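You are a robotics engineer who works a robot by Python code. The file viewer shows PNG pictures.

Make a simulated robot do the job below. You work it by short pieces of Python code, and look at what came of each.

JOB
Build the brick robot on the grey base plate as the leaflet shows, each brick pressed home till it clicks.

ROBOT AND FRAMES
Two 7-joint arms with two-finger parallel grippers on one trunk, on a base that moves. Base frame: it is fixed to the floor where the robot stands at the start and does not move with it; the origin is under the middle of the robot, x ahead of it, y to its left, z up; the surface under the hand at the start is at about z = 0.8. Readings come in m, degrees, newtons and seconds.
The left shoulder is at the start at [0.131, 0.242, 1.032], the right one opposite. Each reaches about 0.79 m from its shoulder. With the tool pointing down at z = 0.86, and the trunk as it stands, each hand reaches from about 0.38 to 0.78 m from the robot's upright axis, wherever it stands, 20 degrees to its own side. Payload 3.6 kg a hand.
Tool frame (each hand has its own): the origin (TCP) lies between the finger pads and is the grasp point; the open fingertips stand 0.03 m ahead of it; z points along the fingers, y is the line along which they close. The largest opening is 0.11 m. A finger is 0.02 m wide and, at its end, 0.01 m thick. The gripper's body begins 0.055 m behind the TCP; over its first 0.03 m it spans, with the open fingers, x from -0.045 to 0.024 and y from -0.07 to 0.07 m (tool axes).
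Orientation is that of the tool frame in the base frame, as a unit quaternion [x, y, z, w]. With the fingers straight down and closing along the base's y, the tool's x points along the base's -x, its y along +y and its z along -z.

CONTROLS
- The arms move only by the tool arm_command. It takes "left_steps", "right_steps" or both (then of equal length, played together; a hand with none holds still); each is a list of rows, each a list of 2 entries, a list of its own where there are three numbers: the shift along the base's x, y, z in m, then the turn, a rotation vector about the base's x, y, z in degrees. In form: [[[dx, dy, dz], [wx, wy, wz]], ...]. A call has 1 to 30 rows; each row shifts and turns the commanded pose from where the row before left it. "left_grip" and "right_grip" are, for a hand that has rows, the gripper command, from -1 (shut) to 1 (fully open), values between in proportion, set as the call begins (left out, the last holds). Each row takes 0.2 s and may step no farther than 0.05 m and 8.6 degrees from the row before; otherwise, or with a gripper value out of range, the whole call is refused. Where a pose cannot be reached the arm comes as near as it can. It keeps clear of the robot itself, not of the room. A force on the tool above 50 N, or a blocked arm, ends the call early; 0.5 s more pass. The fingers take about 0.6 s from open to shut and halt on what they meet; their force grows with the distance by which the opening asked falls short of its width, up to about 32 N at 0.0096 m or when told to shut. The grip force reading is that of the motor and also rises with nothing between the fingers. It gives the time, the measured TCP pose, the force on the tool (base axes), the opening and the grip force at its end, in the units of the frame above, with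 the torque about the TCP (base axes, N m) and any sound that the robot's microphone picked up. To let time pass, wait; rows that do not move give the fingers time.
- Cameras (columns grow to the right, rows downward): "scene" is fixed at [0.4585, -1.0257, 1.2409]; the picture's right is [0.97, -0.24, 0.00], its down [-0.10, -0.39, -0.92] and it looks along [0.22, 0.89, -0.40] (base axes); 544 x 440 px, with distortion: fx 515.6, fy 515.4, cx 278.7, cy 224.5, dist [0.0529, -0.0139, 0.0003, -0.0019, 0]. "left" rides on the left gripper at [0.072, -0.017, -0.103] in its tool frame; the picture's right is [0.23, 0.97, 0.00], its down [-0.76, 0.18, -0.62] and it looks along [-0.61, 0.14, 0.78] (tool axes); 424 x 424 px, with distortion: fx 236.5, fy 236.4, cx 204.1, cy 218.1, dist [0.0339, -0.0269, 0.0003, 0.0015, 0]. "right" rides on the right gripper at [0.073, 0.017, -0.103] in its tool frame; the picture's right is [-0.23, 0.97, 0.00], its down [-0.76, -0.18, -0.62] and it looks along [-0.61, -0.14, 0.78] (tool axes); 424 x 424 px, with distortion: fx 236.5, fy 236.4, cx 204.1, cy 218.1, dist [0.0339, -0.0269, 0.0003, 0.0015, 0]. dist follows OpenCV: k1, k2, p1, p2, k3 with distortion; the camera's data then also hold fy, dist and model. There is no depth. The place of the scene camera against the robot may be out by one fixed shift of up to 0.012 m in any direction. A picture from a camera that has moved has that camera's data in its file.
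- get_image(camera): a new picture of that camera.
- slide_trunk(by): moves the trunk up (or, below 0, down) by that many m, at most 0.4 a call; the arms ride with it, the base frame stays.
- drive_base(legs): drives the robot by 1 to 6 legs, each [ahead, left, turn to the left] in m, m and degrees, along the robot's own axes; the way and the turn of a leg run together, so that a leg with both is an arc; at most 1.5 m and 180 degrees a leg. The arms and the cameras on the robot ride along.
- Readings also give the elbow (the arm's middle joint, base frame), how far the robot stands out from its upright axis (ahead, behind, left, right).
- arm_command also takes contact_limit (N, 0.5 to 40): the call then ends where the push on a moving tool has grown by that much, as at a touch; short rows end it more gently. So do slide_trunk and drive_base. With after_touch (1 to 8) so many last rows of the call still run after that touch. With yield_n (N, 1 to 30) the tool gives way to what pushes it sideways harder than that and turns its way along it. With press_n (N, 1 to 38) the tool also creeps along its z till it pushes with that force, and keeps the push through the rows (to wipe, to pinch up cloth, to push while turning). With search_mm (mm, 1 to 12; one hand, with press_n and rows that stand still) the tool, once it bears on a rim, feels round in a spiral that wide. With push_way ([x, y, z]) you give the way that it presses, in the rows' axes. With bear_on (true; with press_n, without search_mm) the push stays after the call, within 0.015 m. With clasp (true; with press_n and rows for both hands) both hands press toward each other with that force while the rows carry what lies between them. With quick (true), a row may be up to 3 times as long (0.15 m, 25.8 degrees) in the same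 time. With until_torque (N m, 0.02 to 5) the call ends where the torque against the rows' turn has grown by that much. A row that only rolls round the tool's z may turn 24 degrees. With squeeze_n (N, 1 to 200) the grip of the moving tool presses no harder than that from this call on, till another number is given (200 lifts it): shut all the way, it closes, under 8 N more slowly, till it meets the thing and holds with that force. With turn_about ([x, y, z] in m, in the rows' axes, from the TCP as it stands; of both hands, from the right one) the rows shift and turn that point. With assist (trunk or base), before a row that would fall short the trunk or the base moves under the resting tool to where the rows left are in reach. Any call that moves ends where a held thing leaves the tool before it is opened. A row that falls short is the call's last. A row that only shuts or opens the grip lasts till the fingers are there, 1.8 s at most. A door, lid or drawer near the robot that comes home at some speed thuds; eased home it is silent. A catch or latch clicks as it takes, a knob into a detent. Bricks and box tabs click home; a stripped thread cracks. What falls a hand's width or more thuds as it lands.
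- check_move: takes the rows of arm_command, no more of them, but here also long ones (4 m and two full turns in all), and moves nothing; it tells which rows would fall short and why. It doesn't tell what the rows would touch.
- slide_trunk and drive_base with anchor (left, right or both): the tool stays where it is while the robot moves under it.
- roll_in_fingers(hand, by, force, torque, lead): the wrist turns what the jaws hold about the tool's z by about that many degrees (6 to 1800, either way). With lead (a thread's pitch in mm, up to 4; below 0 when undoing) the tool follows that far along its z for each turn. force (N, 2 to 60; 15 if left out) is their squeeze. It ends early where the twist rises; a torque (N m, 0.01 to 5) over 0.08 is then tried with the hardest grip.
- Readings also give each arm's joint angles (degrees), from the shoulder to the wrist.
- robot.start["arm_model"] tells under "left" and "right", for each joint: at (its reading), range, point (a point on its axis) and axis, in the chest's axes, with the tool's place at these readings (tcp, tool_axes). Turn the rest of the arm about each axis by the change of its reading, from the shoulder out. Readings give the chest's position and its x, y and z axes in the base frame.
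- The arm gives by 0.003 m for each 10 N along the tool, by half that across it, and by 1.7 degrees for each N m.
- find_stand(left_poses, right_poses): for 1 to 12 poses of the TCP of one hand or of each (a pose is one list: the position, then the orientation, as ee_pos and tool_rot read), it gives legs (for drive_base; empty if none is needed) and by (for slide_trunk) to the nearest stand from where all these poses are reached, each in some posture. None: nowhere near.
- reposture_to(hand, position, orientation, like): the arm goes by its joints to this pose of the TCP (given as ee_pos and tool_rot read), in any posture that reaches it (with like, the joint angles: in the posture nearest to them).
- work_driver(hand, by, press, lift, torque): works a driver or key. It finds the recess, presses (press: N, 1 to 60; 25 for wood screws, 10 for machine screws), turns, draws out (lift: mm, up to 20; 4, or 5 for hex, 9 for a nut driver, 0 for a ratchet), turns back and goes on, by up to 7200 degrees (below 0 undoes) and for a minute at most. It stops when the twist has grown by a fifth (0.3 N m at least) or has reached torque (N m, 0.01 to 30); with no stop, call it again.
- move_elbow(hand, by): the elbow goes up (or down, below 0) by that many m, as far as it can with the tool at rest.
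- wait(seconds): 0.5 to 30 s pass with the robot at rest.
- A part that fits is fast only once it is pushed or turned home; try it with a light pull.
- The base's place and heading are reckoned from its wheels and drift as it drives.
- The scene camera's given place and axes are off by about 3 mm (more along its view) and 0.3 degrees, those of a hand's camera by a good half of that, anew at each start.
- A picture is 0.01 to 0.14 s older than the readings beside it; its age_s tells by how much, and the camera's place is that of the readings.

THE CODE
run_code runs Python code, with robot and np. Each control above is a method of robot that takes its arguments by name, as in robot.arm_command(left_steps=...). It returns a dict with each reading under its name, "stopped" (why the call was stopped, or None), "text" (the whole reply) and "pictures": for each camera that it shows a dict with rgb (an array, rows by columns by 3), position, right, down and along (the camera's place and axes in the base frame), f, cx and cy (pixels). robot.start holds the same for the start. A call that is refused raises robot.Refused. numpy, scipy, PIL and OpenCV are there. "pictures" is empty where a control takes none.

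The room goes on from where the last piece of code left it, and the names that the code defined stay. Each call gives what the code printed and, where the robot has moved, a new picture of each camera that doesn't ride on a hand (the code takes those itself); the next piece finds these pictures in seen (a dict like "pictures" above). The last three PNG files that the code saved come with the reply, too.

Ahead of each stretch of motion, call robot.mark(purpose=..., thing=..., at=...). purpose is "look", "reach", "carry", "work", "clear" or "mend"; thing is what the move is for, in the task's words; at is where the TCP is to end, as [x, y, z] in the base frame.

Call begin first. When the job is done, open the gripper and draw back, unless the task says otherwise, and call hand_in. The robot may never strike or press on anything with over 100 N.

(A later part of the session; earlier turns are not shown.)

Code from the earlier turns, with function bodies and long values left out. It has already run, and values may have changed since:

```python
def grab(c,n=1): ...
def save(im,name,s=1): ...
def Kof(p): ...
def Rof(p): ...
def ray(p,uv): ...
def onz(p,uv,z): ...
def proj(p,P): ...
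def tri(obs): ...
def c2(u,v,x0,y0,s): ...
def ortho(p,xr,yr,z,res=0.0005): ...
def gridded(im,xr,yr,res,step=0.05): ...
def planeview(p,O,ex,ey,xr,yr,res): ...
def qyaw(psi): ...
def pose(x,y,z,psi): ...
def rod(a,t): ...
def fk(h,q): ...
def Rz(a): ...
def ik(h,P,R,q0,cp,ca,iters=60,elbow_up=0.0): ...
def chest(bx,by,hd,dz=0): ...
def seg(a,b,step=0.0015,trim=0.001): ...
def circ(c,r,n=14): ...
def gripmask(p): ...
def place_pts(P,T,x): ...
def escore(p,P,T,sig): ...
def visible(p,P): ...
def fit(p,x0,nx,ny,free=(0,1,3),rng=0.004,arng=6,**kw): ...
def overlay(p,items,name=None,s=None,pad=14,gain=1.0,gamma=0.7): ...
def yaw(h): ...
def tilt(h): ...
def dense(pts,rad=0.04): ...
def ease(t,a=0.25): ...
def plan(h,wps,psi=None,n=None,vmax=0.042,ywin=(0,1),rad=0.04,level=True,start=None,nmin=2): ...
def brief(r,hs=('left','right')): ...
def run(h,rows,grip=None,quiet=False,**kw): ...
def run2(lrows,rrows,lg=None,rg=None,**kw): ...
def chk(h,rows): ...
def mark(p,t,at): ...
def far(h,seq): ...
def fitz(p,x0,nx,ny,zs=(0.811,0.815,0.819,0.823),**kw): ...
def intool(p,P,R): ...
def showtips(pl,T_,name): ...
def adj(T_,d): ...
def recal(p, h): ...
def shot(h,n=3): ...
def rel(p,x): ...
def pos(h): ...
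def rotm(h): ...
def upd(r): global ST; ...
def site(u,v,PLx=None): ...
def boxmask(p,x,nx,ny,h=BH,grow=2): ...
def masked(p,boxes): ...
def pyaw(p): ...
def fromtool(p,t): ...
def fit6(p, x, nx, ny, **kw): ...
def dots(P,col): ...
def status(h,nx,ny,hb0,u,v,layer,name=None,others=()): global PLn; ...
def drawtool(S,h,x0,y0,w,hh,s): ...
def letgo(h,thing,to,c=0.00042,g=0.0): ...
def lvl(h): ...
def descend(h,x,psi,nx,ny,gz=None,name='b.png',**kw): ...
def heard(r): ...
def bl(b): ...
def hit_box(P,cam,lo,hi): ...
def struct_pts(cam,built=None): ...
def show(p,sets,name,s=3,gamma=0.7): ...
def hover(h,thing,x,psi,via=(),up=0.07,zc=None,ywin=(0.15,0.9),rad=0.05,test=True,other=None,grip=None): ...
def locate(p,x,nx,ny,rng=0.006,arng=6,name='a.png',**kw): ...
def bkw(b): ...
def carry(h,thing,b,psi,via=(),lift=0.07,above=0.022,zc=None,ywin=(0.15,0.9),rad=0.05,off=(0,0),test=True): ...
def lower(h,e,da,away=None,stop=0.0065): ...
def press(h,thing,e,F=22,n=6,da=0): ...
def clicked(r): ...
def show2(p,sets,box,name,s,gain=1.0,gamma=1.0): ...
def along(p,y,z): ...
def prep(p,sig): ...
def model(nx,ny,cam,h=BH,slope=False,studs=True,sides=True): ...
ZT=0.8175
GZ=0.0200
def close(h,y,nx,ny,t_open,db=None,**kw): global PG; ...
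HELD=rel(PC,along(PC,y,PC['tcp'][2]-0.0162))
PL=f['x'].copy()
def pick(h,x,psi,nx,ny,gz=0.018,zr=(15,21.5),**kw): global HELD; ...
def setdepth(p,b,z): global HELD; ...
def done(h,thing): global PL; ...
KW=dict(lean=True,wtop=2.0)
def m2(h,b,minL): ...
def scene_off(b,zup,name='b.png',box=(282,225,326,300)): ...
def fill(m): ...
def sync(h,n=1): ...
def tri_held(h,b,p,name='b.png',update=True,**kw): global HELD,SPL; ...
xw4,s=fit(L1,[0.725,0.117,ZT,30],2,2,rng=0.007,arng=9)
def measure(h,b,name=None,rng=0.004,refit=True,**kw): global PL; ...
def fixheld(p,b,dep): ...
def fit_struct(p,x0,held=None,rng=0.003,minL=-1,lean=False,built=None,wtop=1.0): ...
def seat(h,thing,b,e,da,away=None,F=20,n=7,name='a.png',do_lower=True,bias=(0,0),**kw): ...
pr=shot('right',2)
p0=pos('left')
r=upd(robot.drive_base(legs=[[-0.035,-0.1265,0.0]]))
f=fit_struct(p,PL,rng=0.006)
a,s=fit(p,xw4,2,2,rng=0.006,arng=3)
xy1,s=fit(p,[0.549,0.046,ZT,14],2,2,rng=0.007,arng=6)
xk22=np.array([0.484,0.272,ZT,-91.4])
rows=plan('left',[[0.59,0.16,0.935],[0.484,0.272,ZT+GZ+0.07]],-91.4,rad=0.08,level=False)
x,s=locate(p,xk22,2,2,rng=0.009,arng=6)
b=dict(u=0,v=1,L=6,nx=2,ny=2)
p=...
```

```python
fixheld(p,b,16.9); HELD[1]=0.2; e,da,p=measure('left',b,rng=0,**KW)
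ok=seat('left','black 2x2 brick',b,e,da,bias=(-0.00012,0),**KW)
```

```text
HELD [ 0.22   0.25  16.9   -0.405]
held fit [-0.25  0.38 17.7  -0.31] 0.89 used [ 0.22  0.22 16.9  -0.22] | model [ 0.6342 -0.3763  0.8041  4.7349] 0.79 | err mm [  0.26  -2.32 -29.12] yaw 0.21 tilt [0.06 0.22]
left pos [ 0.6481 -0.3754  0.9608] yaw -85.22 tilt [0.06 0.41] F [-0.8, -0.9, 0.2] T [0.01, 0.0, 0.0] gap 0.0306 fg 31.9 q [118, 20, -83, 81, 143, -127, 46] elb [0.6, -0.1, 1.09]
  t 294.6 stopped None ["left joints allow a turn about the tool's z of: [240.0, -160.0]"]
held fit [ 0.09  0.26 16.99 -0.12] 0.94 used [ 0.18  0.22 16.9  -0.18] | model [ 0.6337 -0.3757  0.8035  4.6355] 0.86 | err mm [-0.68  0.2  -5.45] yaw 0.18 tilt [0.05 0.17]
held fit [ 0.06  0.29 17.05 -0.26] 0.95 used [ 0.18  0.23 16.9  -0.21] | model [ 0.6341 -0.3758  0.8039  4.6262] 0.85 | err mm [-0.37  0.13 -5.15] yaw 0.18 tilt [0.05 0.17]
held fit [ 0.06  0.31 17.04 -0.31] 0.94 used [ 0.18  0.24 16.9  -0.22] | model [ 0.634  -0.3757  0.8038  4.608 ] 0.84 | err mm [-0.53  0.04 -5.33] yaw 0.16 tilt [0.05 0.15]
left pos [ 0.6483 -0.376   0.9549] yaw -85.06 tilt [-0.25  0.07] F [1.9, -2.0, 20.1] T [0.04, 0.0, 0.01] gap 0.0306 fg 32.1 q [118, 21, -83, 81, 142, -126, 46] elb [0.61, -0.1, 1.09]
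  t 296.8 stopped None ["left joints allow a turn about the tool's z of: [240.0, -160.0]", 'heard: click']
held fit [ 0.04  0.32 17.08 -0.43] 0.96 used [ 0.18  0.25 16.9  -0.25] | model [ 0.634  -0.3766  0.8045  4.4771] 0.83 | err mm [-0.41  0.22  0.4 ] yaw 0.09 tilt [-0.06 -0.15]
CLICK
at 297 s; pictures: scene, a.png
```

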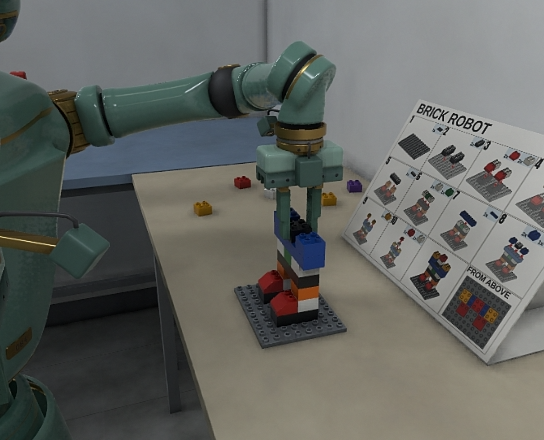

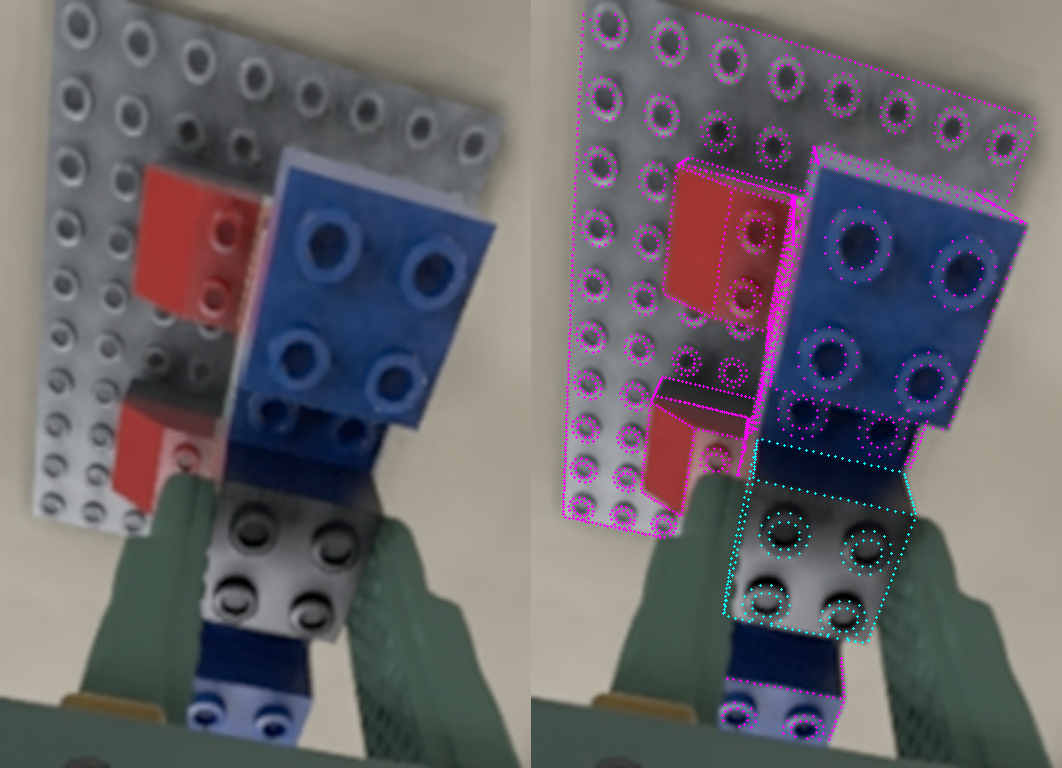

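```python
p=done('left','black 2x2 brick')
xy2=np.array([0.842,0.038,ZT,-94.0])
p=hover('left','yellow 2x2 brick',xy2,-94,via=[[0.70,-0.22,1.02]],zc=1.02)
if p is not None:
  x,s=locate(p,xy2,2,2,rng=0.007,arng=6)
  b=dict(u=3,v=1,L=7,nx=2,ny=2)
  if s>0.7 and pick('left',x,x[3],2,2):
    if carry('left','yellow 2x2 brick',b,PL[3]-90,via=[[0.70,-0.20,1.015]],lift=0.08):
        e,da,p=measure('left',b,'c.png',rng=0.005,**KW); dep=tri_held('left',b,p,name='a.png',**KW)
```

```text
eased [0.5, 0.7, 3.1] []
opened [0.8, 0.3, 0.2] 0.0548 []
model [ 0.6335 -0.3761  0.8052  4.5529] 0.81
left pos [0.8407 0.0391 0.9067] yaw -93.56 tilt [-0.15  0.33] F [-0.1, 1.5, 0.4] T [-0.02, 0.02, 0.02] gap 0.0548 fg 0.0 q [104, 60, -68, 59, 127, -132, -24] elb [0.57, 0.11, 1.03]
  t 302.1 stopped None ["left joints allow a turn about the tool's z of: [160.0, -210.0]"]
seen [  0.8412   0.0385   0.8175 -93.5226] 0.77 free z [  0.8412   0.0383   0.8171 -93.6057] 0.77 in tool [-1.15 -0.96 90.08  0.21]
left pos [0.8396 0.0384 0.8346] yaw -93.56 tilt [-0.07  0.25] F [-0.2, -1.0, 0.3] T [0.01, 0.0, -0.02] gap 0.0548 fg 0.0 q [93, 62, -66, 61, 119, -119, -31] elb [0.56, 0.12, 1.0]
  t 303.4 stopped None ["left joints allow a turn about the tool's z of: [150.0, -210.0]"]
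at grasp [  0.8408   0.0373   0.8157 -93.3773] [-1.19  0.13 18.69  0.37] 0.8
held fit [-0.72  0.12 17.6   0.27] 0.8 -> used [-0.75  0.12 17.64  0.27] table-based depth 17.4 gap 0.0307 F [-0.5, -0.1, 0.9]
left pos [ 0.6514 -0.4242  0.9992] yaw -85.54 tilt [0.07 0.25] F [0.0, -0.3, 0.5] T [-0.02, 0.0, 0.03] gap 0.0307 fg 32.1 q [124, 9, -87, 64, 148, -128, 42] elb [0.58, -0.15, 1.12]
  t 308.9 stopped None ["left joints allow a turn about the tool's z of: [240.0, -150.0]"]
held fit [-0.85  0.07 17.52 -0.2 ] 0.89 used [-0.84  0.1  17.64  0.18] | model [ 0.6335 -0.3761  0.8038  4.9719] 0.82 | err mm [  1.2    1.59 -23.93] yaw 0.34 tilt [0.04 0.01]
triangulated depth 18.94 (was 17.64) ray miss mm (plate frame) [ 0.56 -0.15  0.18] scene score 0.89
at 309 s; pictures: scene, b.png, c.png, a.png
```

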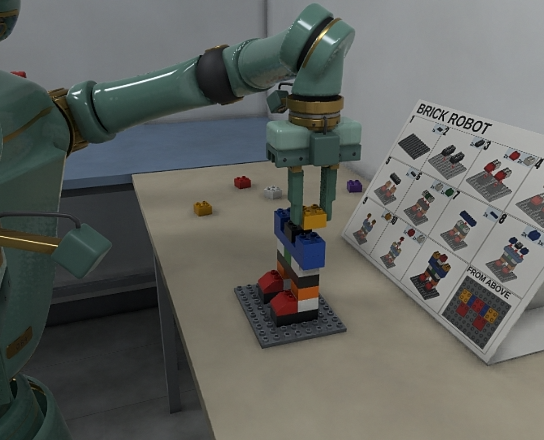

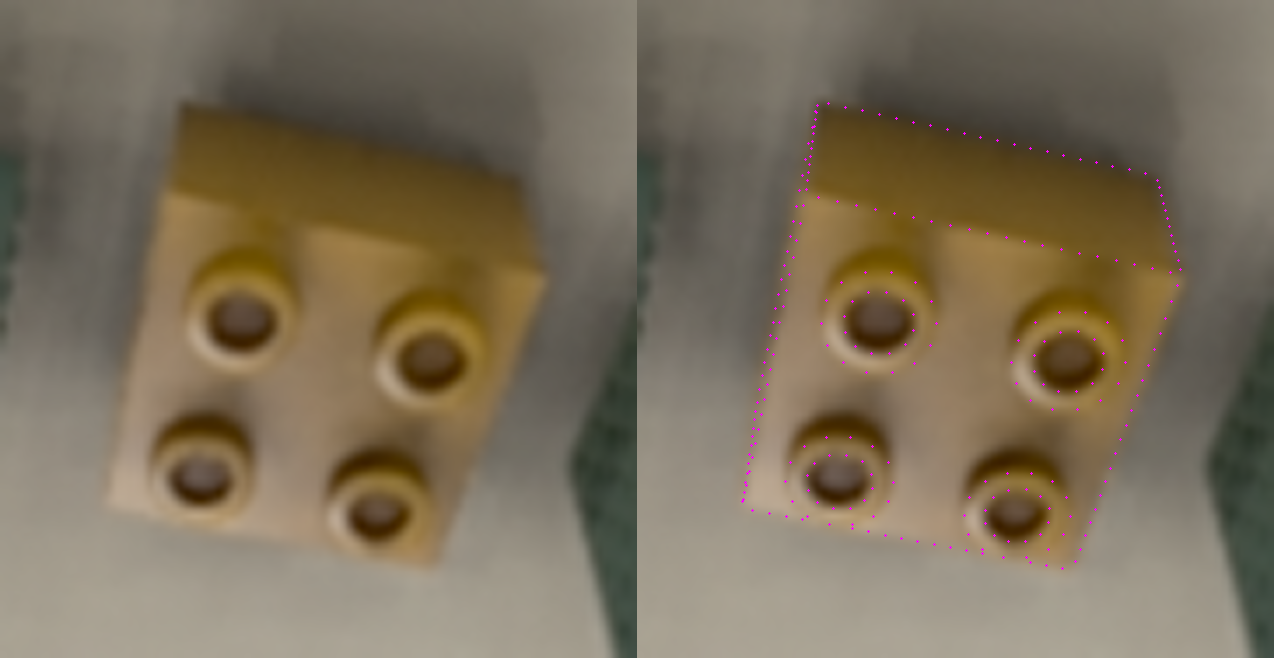

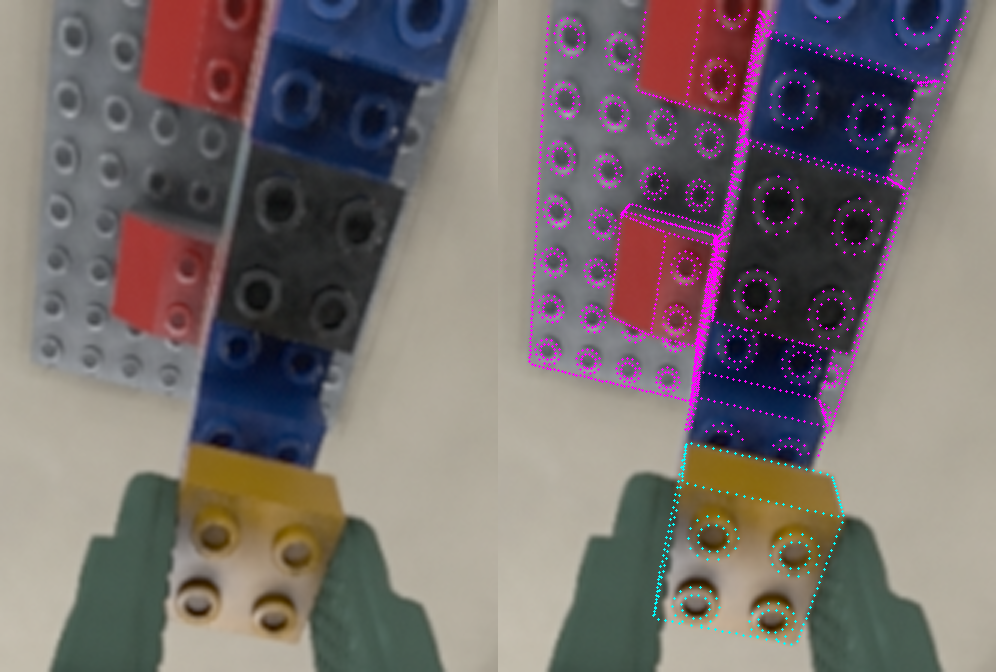

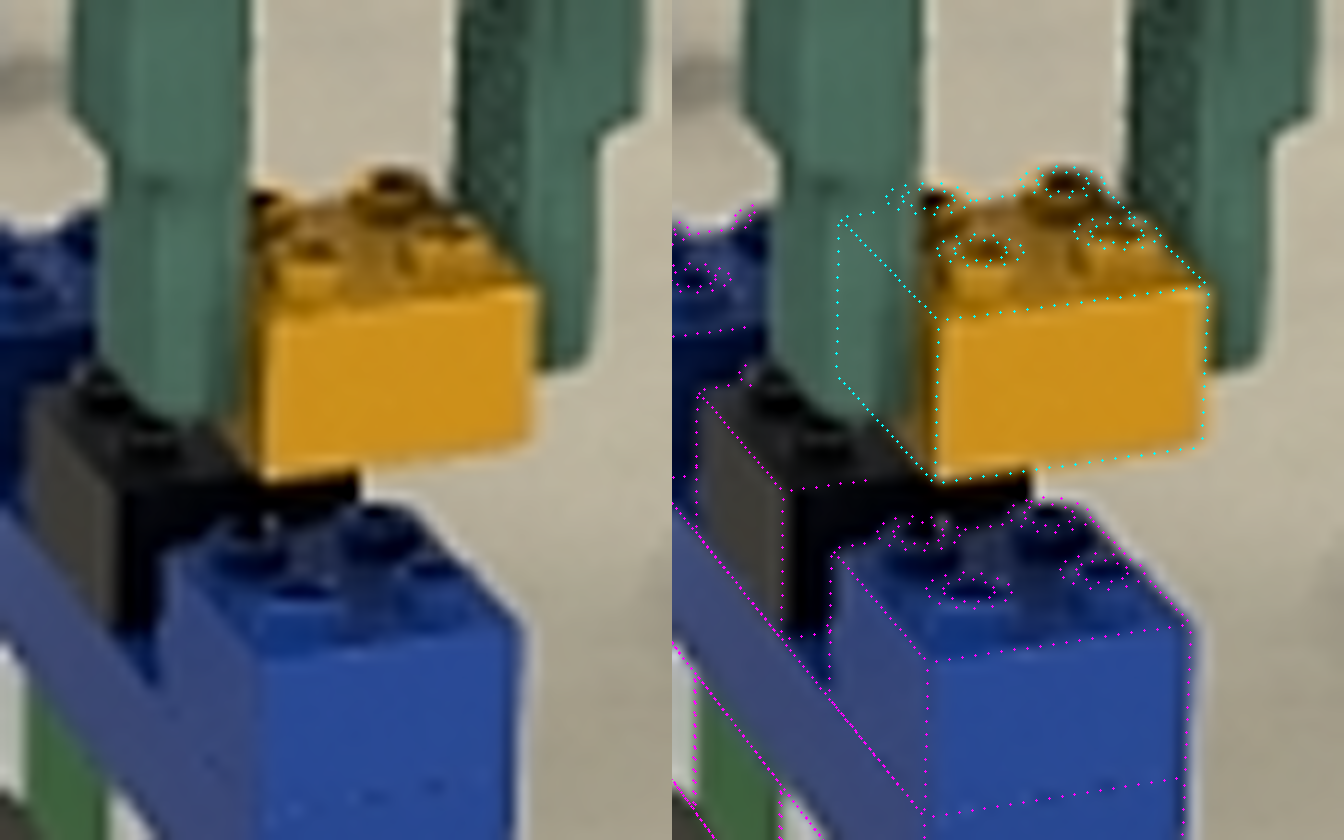

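```python
fixheld(p,b,18.6); HELD[1]=0.25; e,da,p=measure('left',b,rng=0,**KW)
ok=seat('left','yellow 2x2 brick',b,e,da,bias=(-0.0003,-0.00015),**KW)
```

```text
HELD [-1.49   0.25  18.6    0.035]
held fit [-0.84  0.07 17.51 -0.19] 0.89 used [-1.49  0.25 18.6  -0.2 ] | model [ 0.6335 -0.3762  0.8038  4.9204] 0.82 | err mm [  0.95   2.23 -22.98] yaw 0.66 tilt [0.04 0.01]
left pos [ 0.6522 -0.4221  0.9806] yaw -84.89 tilt [-0.01  0.32] F [-0.7, -0.2, -1.0] T [0.05, 0.0, 0.0] gap 0.0307 fg 31.7 q [122, 10, -87, 66, 145, -126, 42] elb [0.58, -0.14, 1.11]
  t 309.9 stopped None ["left joints allow a turn about the tool's z of: [240.0, -150.0]"]
held fit [-1.08  0.2  17.94  0.06] 0.89 used [-1.48  0.28 18.6  -0.15] | model [ 0.6321 -0.376   0.8041  4.8853] 0.81 | err mm [ 0.4  -0.57 -5.85] yaw 0.01 tilt [0.13 0.23]
held fit [-1.02  0.19 17.85  0.07] 0.89 used [-1.47  0.28 18.6  -0.15] | model [ 0.632  -0.3755  0.8047  4.9238] 0.80 | err mm [ 0.23  0.   -5.28] yaw 0.03 tilt [0.11 0.18]
left pos [ 0.653  -0.4224  0.9763] yaw -84.89 tilt [-0.16 -0.01] F [1.6, 1.2, 20.1] T [0.09, 0.09, 0.01] gap 0.0307 fg 32.1 q [121, 11, -87, 67, 144, -125, 41] elb [0.59, -0.14, 1.1]
  t 311.8 stopped None ["left joints allow a turn about the tool's z of: [240.0, -150.0]", 'heard: click']
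held fit [-1.21  0.23 18.16 -0.24] 0.90 used [-1.48  0.28 18.6  -0.21] | model [ 0.6324 -0.3771  0.804   4.8501] 0.81 | err mm [ 0.46  0.47 -0.04] yaw 0.10 tilt [-0.1 -0.1]
CLICK
at 312 s; pictures: scene, a.png
```

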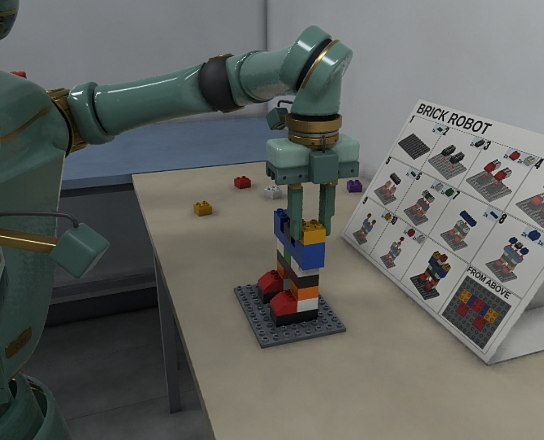

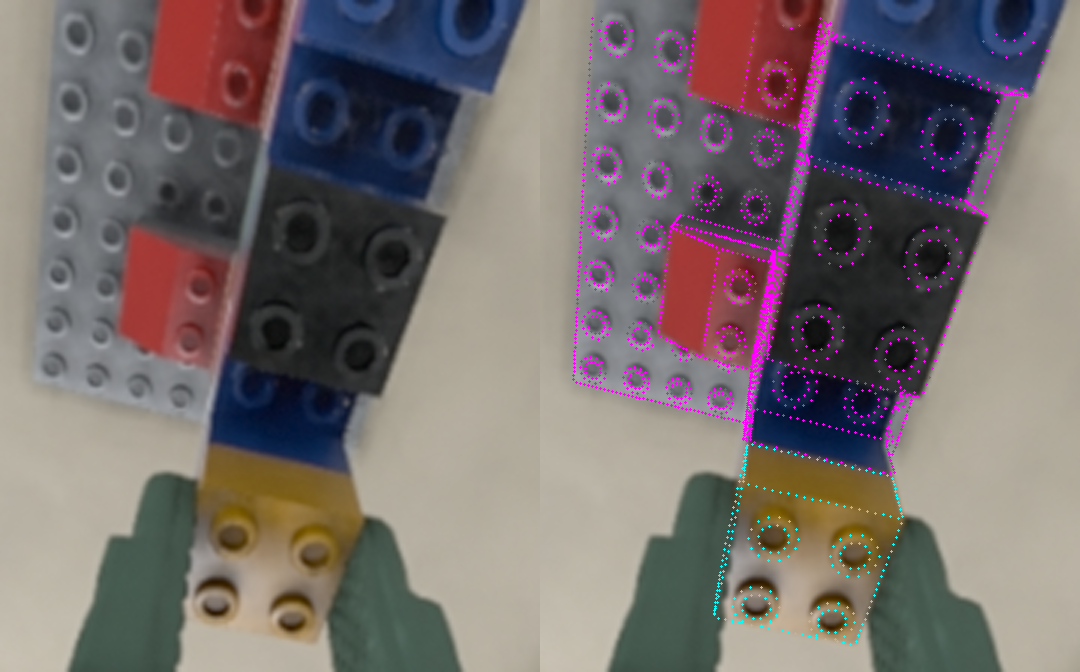

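```python
p=done('left','yellow 2x2 brick')
thing='yellow 2x2 brick'
psi=xy1[3]-90
x0=np.array([xy1[0],xy1[1],xy1[2],psi])
print(x0, pos('left'))
p=hover('left',thing,x0,psi,via=[[0.66,-0.2,1.04]],zc=1.04)
if p is not None:
    x,s=locate(p,x0,2,2,rng=0.007,arng=6); print(x,s)
```

```text
eased [-0.2, -0.2, 2.4] []
opened [-0.1, 0.3, -0.2] 0.0557 []
model [ 0.6333 -0.3748  0.8051  4.6018] 0.75
[  0.5504   0.047    0.8175 -75.4923] [ 0.6521 -0.4201  0.9744]
left pos [0.5499 0.0453 0.9072] yaw -75.62 tilt [-0.02  0.16] F [0.0, 0.2, 0.3] T [0.05, 0.02, 0.01] gap 0.0557 fg 0.0 q [129, 107, -92, 137, 150, -136, 32] elb [0.38, 0.26, 1.01]
  t 317.4 stopped None ["left joints allow a turn about the tool's z of: [220.0, -200.0]"]
seen [  0.5498   0.0452   0.8175 -75.1458] 0.79 free z [  0.5496   0.0457   0.8188 -75.303 ] 0.8 in tool [ 0.41 -1.01 89.12  0.39]
[  0.5496   0.0456   0.8185 -75.303 ] 0.795513659260692
at 317 s; pictures: scene, a.png
```

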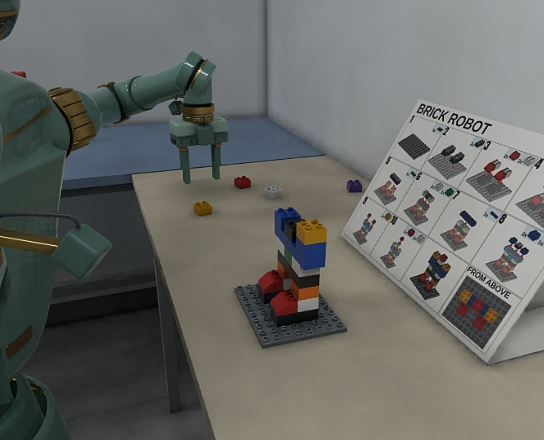

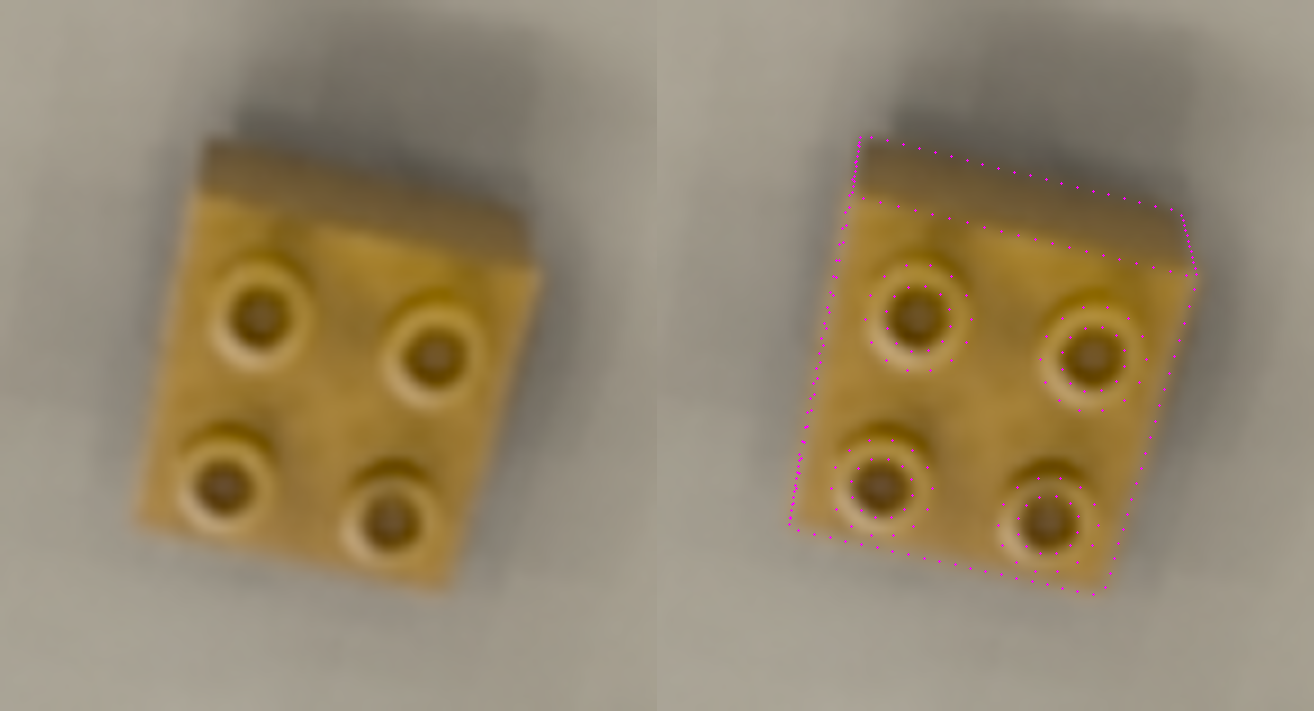

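```python
b=dict(u=-3,v=1,L=7,nx=2,ny=2)
if pick('left',x,x[3],2,2):
    if carry('left',thing,b,PL[3]-90,via=[[0.64,-0.12,1.0]],lift=0.08,above=0.022,zc=1.02):
        e,da,p=measure('left',b,'c.png',rng=0.005,**KW); dep=tri_held('left',b,p,name='a.png',**KW); print(dep)
```

```text
left pos [0.5481 0.0454 0.8354] yaw -75.14 tilt [0.1 0.5] F [0.7, -0.2, 0.2] T [0.01, 0.0, -0.02] gap 0.0557 fg 0.1 q [130, 111, -109, 139, 127, -120, 20] elb [0.36, 0.26, 0.99]
  t 318.7 stopped None ["left joints allow a turn about the tool's z of: [220.0, -160.0]"]
at grasp [  0.5484   0.0459   0.8159 -75.0686] [-0.46  0.48 19.48  0.12] 0.81
held fit [-0.18 -0.03 17.5   0.67] 0.82 -> used [-0.47  0.05 17.99  0.67] table-based depth 17.7 gap 0.0307 F [-0.4, 0.6, 0.9]
left pos [ 0.6457 -0.3263  1.0009] yaw -85.54 tilt [0.08 0.08] F [0.0, -0.8, -0.2] T [0.03, 0.01, 0.02] gap 0.0307 fg 32.1 q [123, 28, -84, 88, 151, -130, 48] elb [0.6, -0.05, 1.12]
  t 323.2 stopped None ["left joints allow a turn about the tool's z of: [250.0, -160.0]"]
held fit [-0.29  0.12 17.76  0.15] 0.91 used [-0.45  0.11 17.99  0.57] | model [ 0.6343 -0.3756  0.8051  4.8903] 0.74 | err mm [ -2.05  -0.63 -23.51] yaw -0.06 tilt [ 0.13 -0.03]
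triangulated depth 18.19 (was 17.99) ray miss mm (plate frame) [-0.03  0.01 -0.01] scene score 0.81
18.189782136632964
at 323 s; pictures: scene, b.png, c.png, a.png
```

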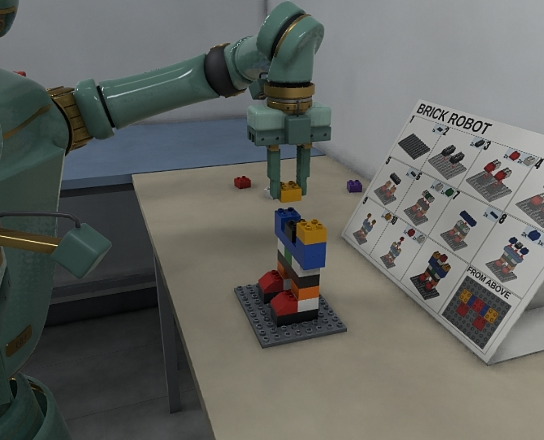

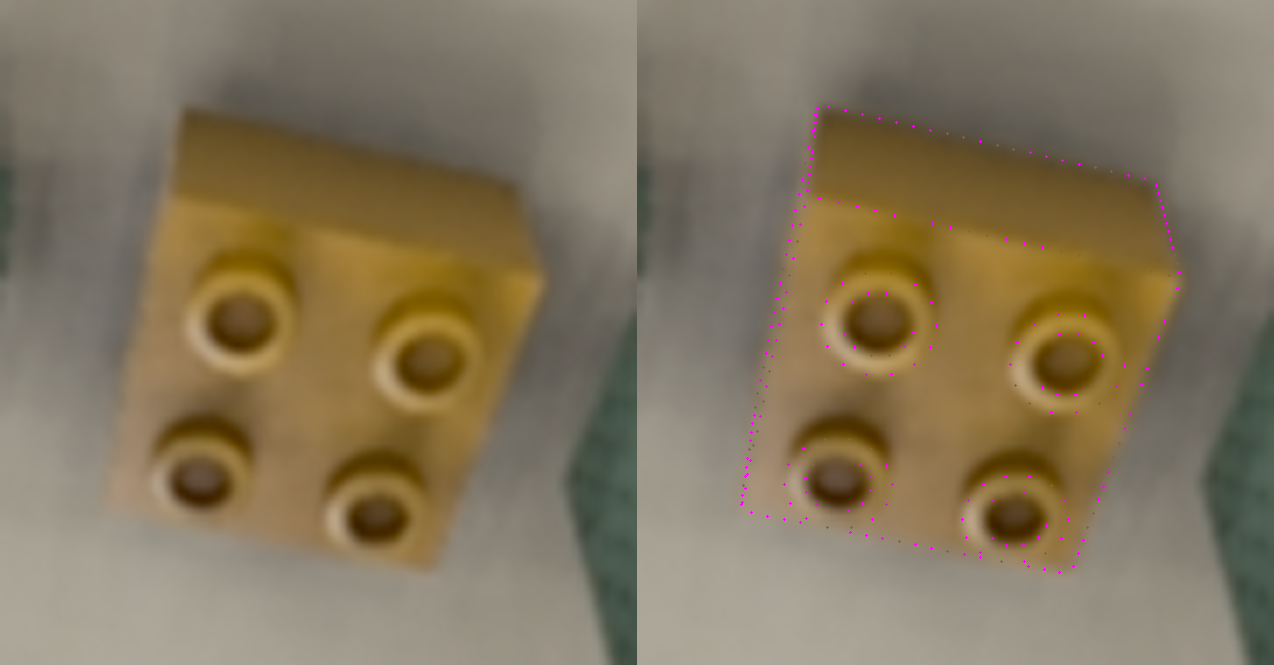

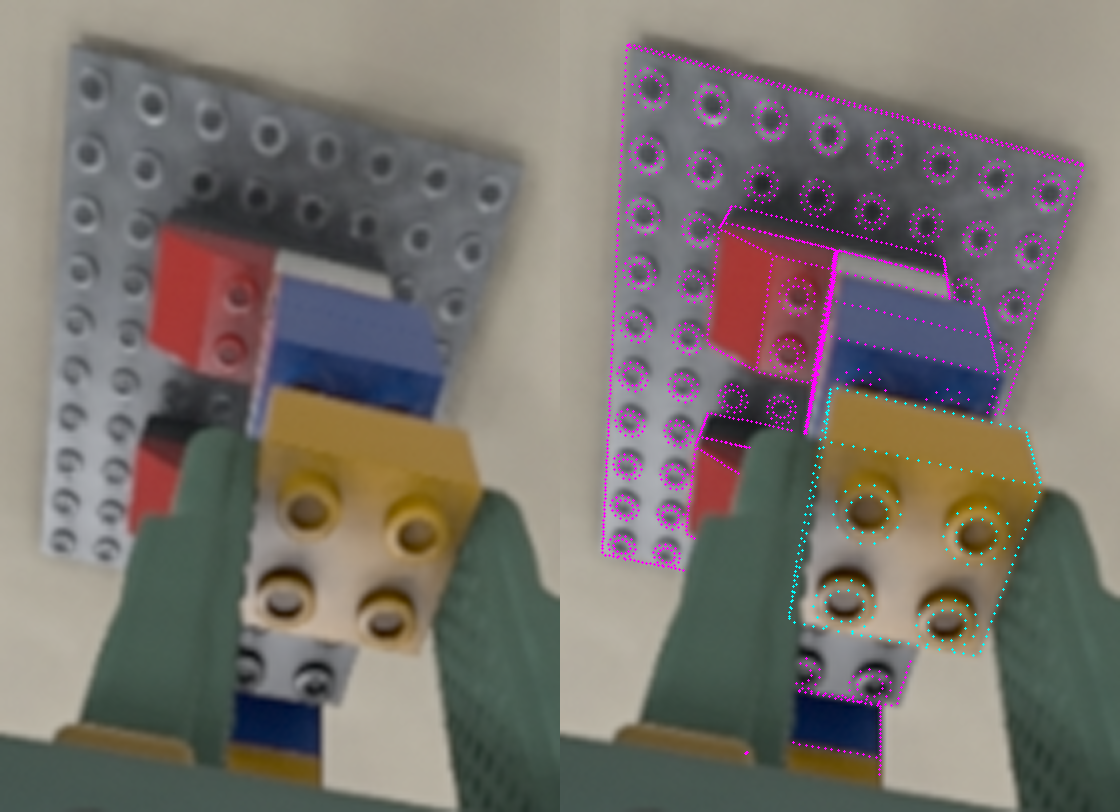

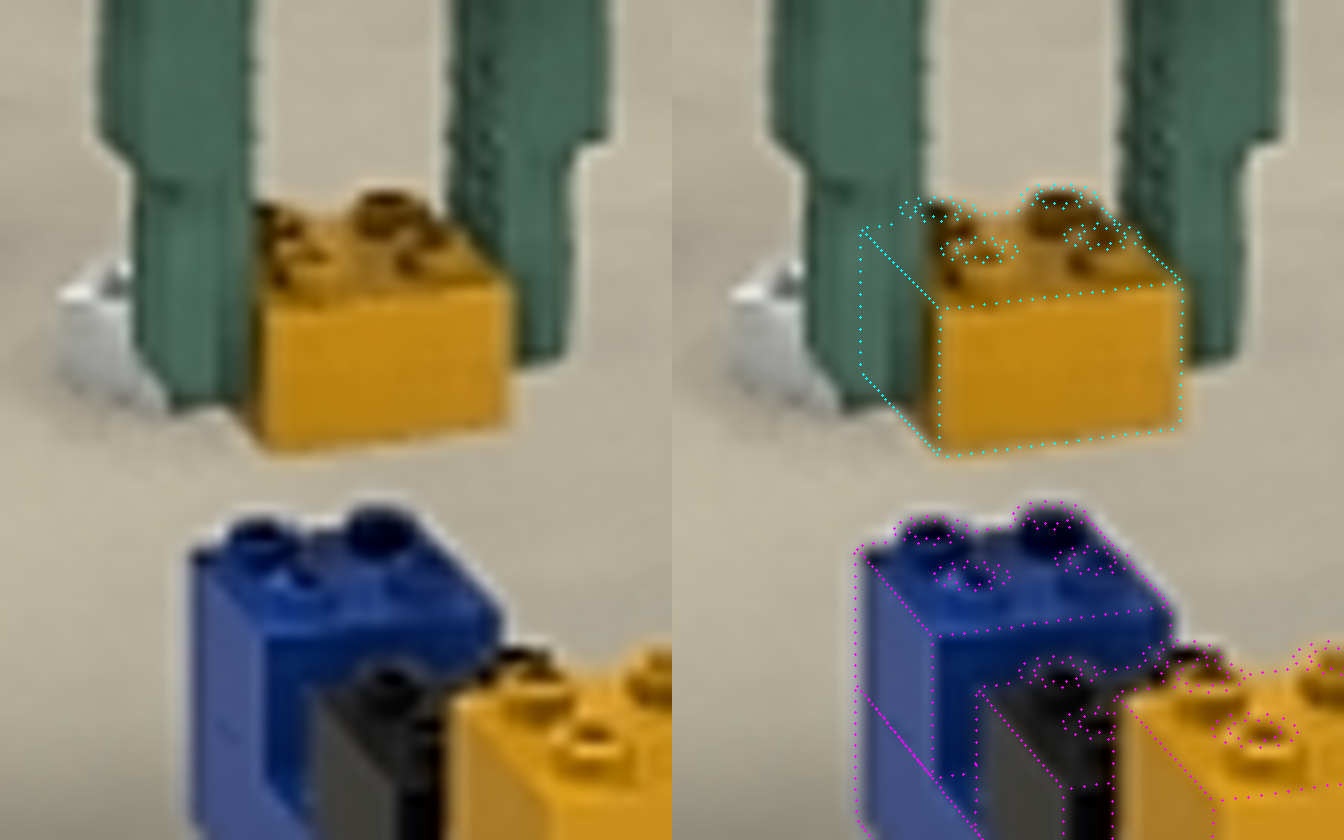

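```python
fixheld(p,b,18.15); HELD[1]=0.2; e,da,p=measure('left',b,rng=0,**KW)
ok=seat('left',thing,b,e,da,bias=(-0.00012,0.0002),**KW); print(ok)
```

```text
HELD [-0.52  0.19 18.15  0.41]
held fit [-0.28  0.11 17.76  0.12] 0.91 used [-0.52  0.19 18.15 -0.14] | model [ 0.6342 -0.3757  0.8051  4.6071] 0.75 | err mm [ -1.06  -0.85 -23.42] yaw 0.35 tilt [ 0.13 -0.03]
left pos [ 0.6446 -0.3284  0.982 ] yaw -84.89 tilt [0.24 0.09] F [-0.4, 0.4, -0.2] T [0.0, 0.0, 0.01] gap 0.0307 fg 31.8 q [121, 29, -84, 90, 148, -128, 49] elb [0.6, -0.05, 1.11]
  t 324.2 stopped None ["left joints allow a turn about the tool's z of: [250.0, -160.0]"]
held fit [-0.17  0.12 17.56  0.17] 0.92 used [-0.52  0.21 18.15 -0.13] | model [ 0.6336 -0.376   0.804   4.5916] 0.72 | err mm [ 0.57  0.64 -5.02] yaw -0.19 tilt [0.24 0.04]
held fit [-0.29  0.13 17.75  0.14] 0.90 used [-0.52  0.2  18.15 -0.13] | model [ 0.6331 -0.3759  0.8044  4.6368] 0.72 | err mm [ 0.58 -0.71 -4.74] yaw -0.19 tilt [0.13 0.04]
held fit [-0.35  0.14 17.79  0.24] 0.89 used [-0.54  0.2  18.15 -0.11] | model [ 0.6345 -0.3769  0.8057  4.7245] 0.72 | err mm [-0.74 -0.31 -4.44] yaw -0.14 tilt [0.11 0.09]
left pos [ 0.6433 -0.3266  0.976 ] yaw -84.89 tilt [0. 0.] F [1.0, 2.2, 19.9] T [0.08, 0.08, -0.02] gap 0.0301 fg 32.0 q [120, 29, -84, 90, 146, -128, 48] elb [0.6, -0.05, 1.1]
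  t 326.9 stopped None ["left joints allow a turn about the tool's z of: [250.0, -160.0]", 'heard: click']
held fit [-0.35  0.14 17.71  0.32] 0.93 used [-0.56  0.21 18.15 -0.1 ] | model [ 0.6335 -0.3761  0.8045  4.719 ] 0.73 | err mm [ 0.19 -0.03  0.26] yaw -0.16 tilt [-0.01 -0.05]
CLICK
True
at 327 s; pictures: scene, a.png
```

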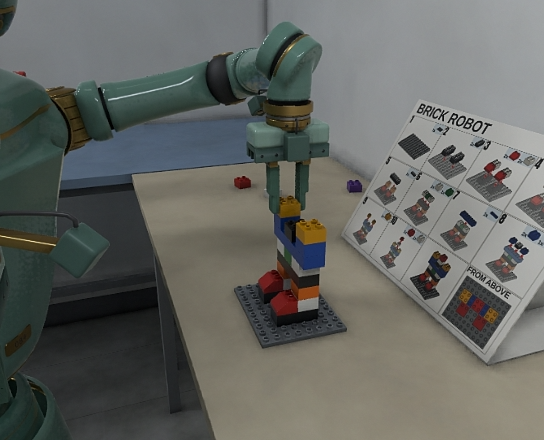

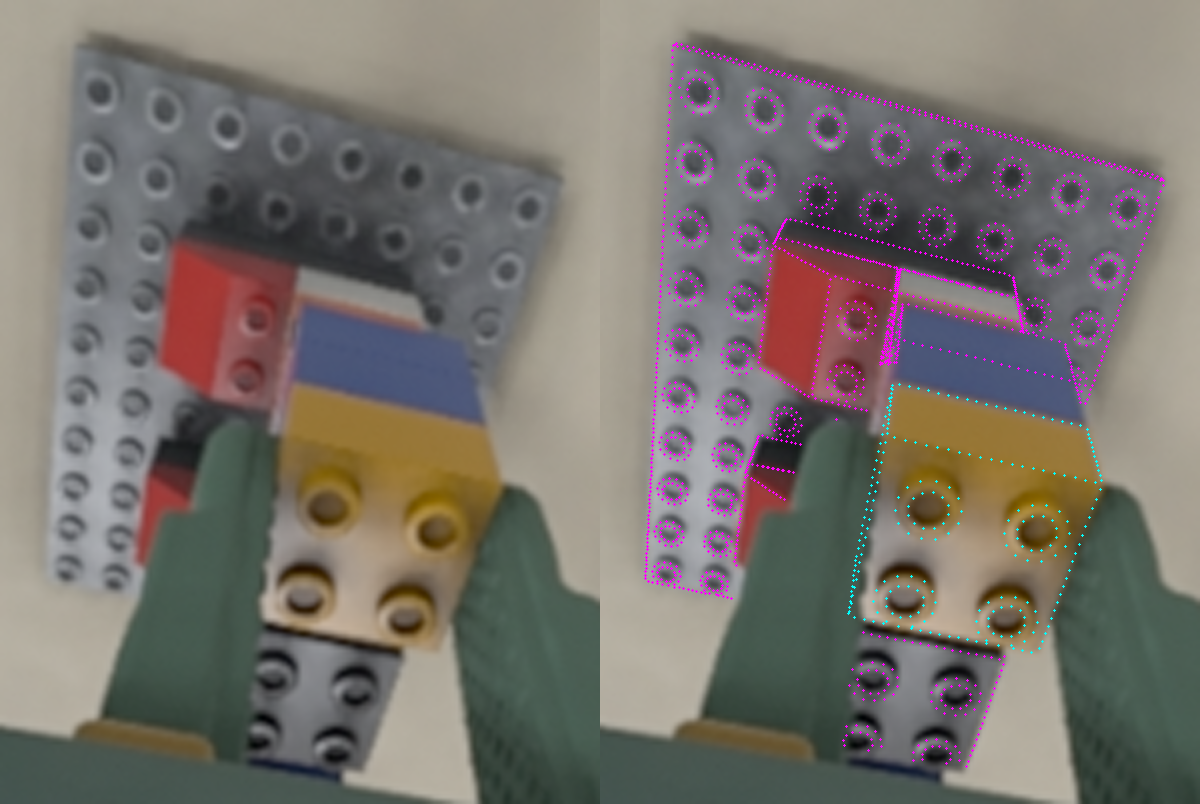

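```python
import cv2
ims=[robot.get_image(camera='scene')['pictures']['scene']['rgb'].astype(np.float32) for _ in range(10)]
im=np.mean(ims,0)
# rectify leaflet
src=np.float32([[419,98],[600,133],[487,363],[341,236]])
crop=im[90:370,335:544]
big=cv2.resize(crop,None,fx=5,fy=5,interpolation=cv2.INTER_CUBIC)
from PIL import Image
Image.fromarray(np.clip(big*1.2,0,255).astype(np.uint8)).save('a.png')
crop=im[205:350,345:510]
big=cv2.resize(crop,None,fx=8,fy=8,interpolation=cv2.INTER_CUBIC)
Image.fromarray(np.clip(big*1.25,0,255).astype(np.uint8)).save('b.png')
```

```text
at 327 s; pictures: a.png, b.png
```

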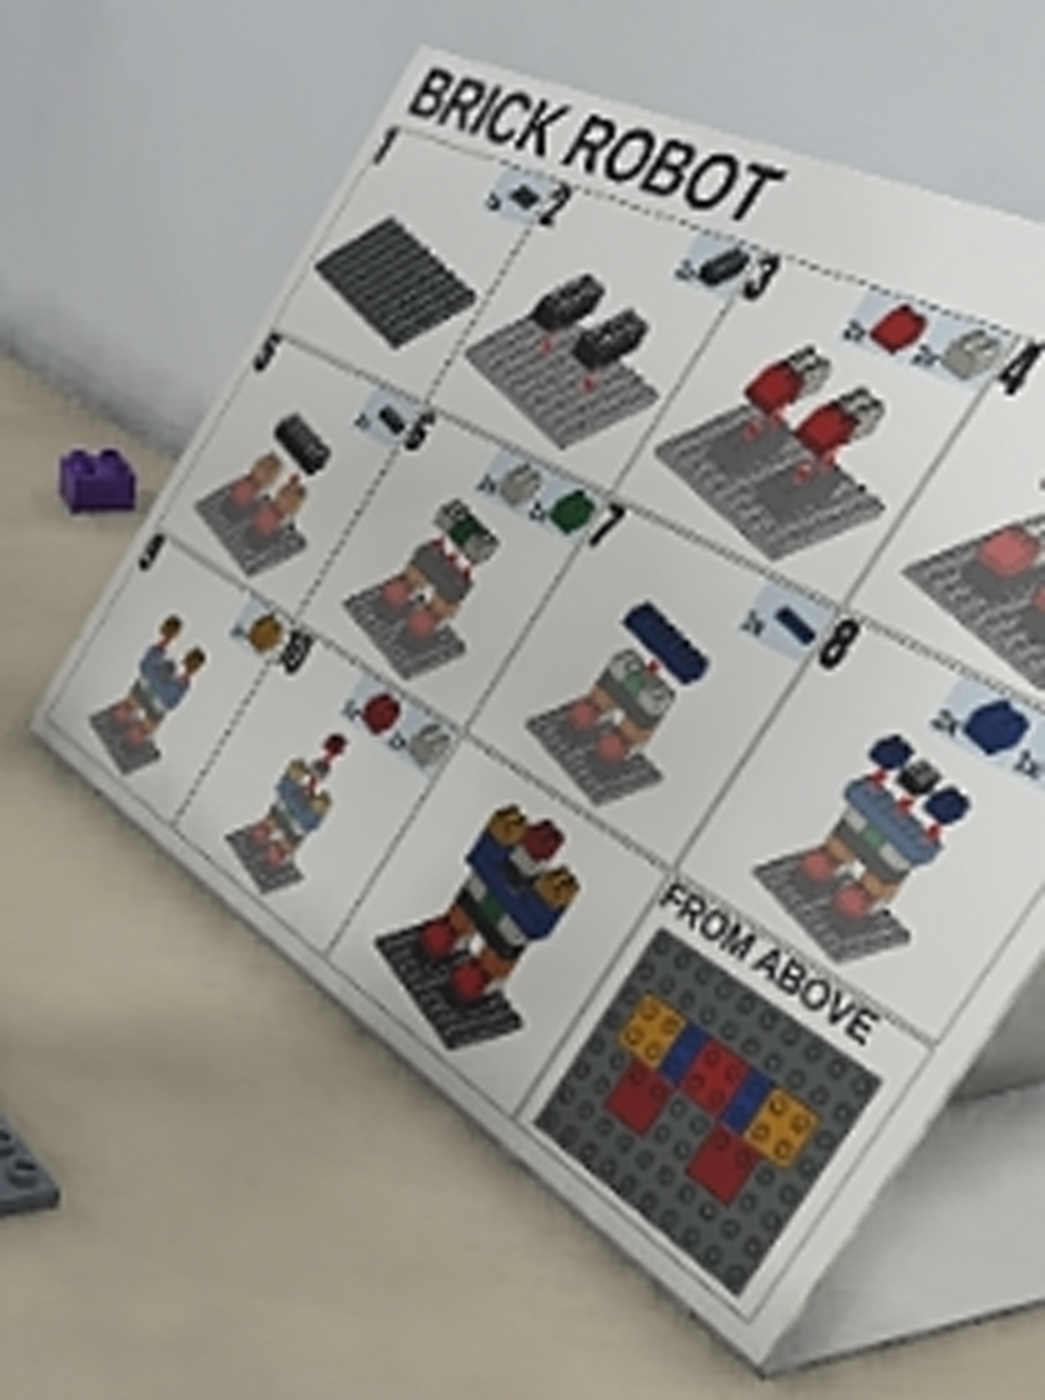

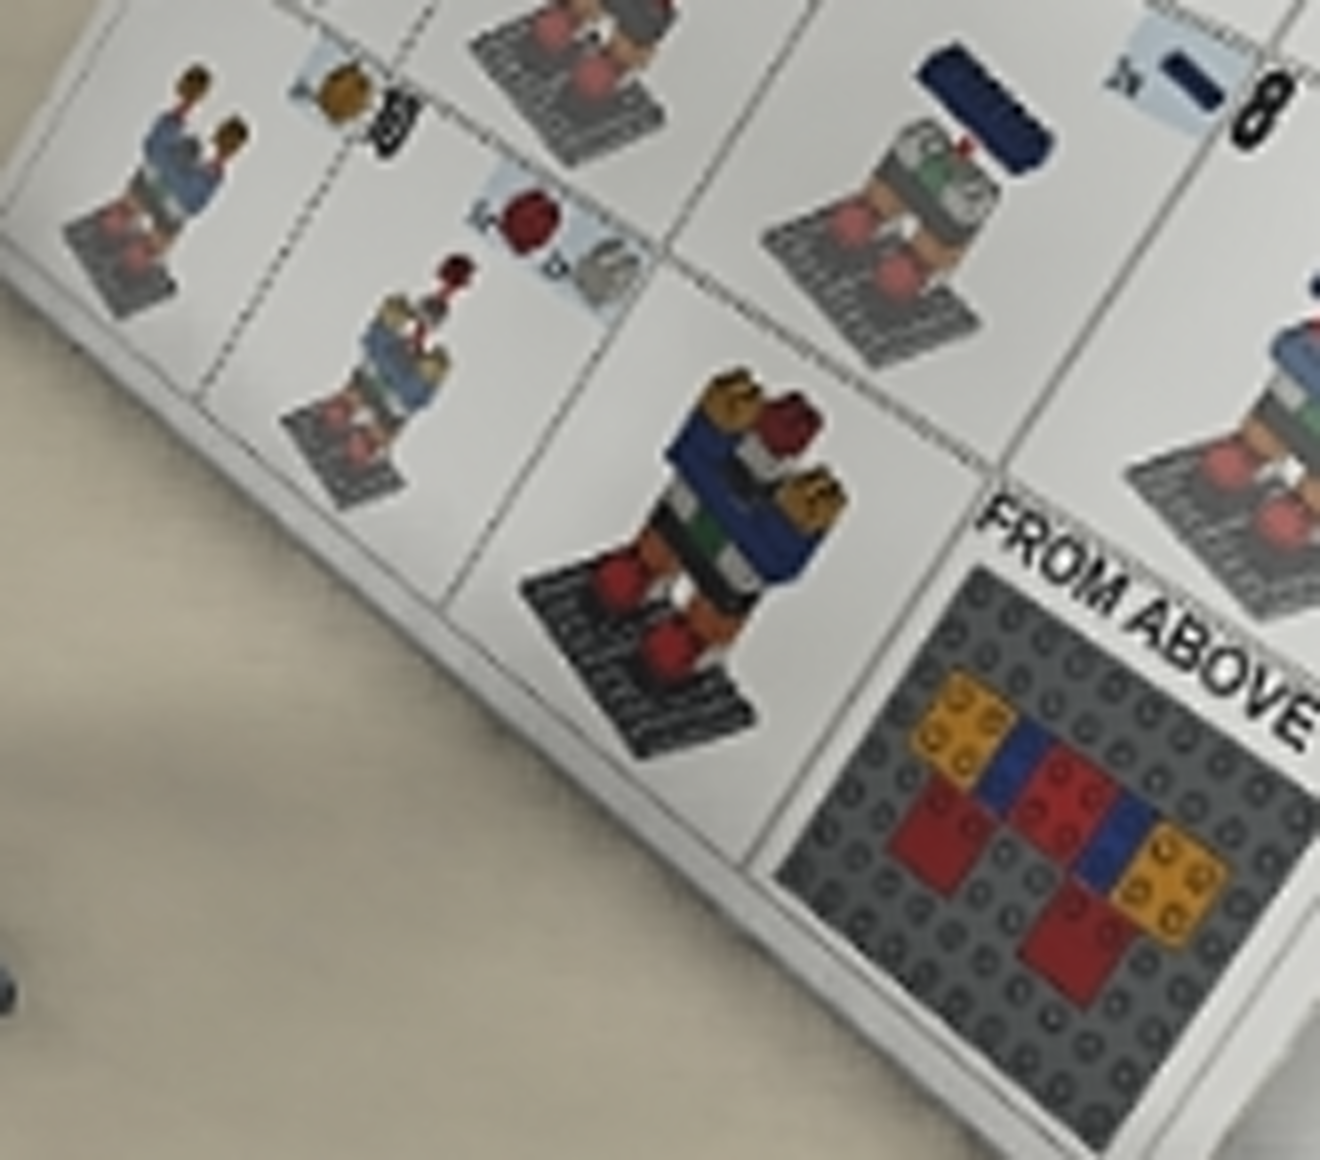

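```python
p=done('left','yellow 2x2 brick')
thing='white 2x2 brick'
psi=30.2-90
x0=np.array([0.727,0.112,0.8178,psi])
p=hover('left',thing,x0,psi,via=[[0.68,-0.15,1.03]],zc=1.035)
if p is not None:
    x,s=locate(p,x0,2,2,rng=0.008,arng=7); print(x,s)
```

```text
eased [-1.1, 0.7, 3.5] []
opened [0.1, 0.0, -0.8] 0.0555 []
model [ 0.635  -0.3759  0.8056  4.6717] 0.71
left pos [0.725  0.1132 0.9072] yaw -59.49 tilt [0.07 0.36] F [0.5, 0.6, 0.3] T [0.04, 0.01, -0.03] gap 0.0555 fg 0.0 q [116, 88, -87, 92, 136, -127, 14] elb [0.46, 0.22, 1.04]
  t 331.9 stopped None ["left joints allow a turn about the tool's z of: [180.0, -160.0]"]
seen [  0.726    0.1136   0.8175 -59.6369] 0.95 free z [  0.7257   0.1139   0.8185 -59.8348] 0.95 in tool [-0.32 -0.98 89.52 -0.09]
[  0.7258   0.1138   0.8184 -59.8348] 0.9489703549745034
at 332 s; pictures: scene, a.png
```

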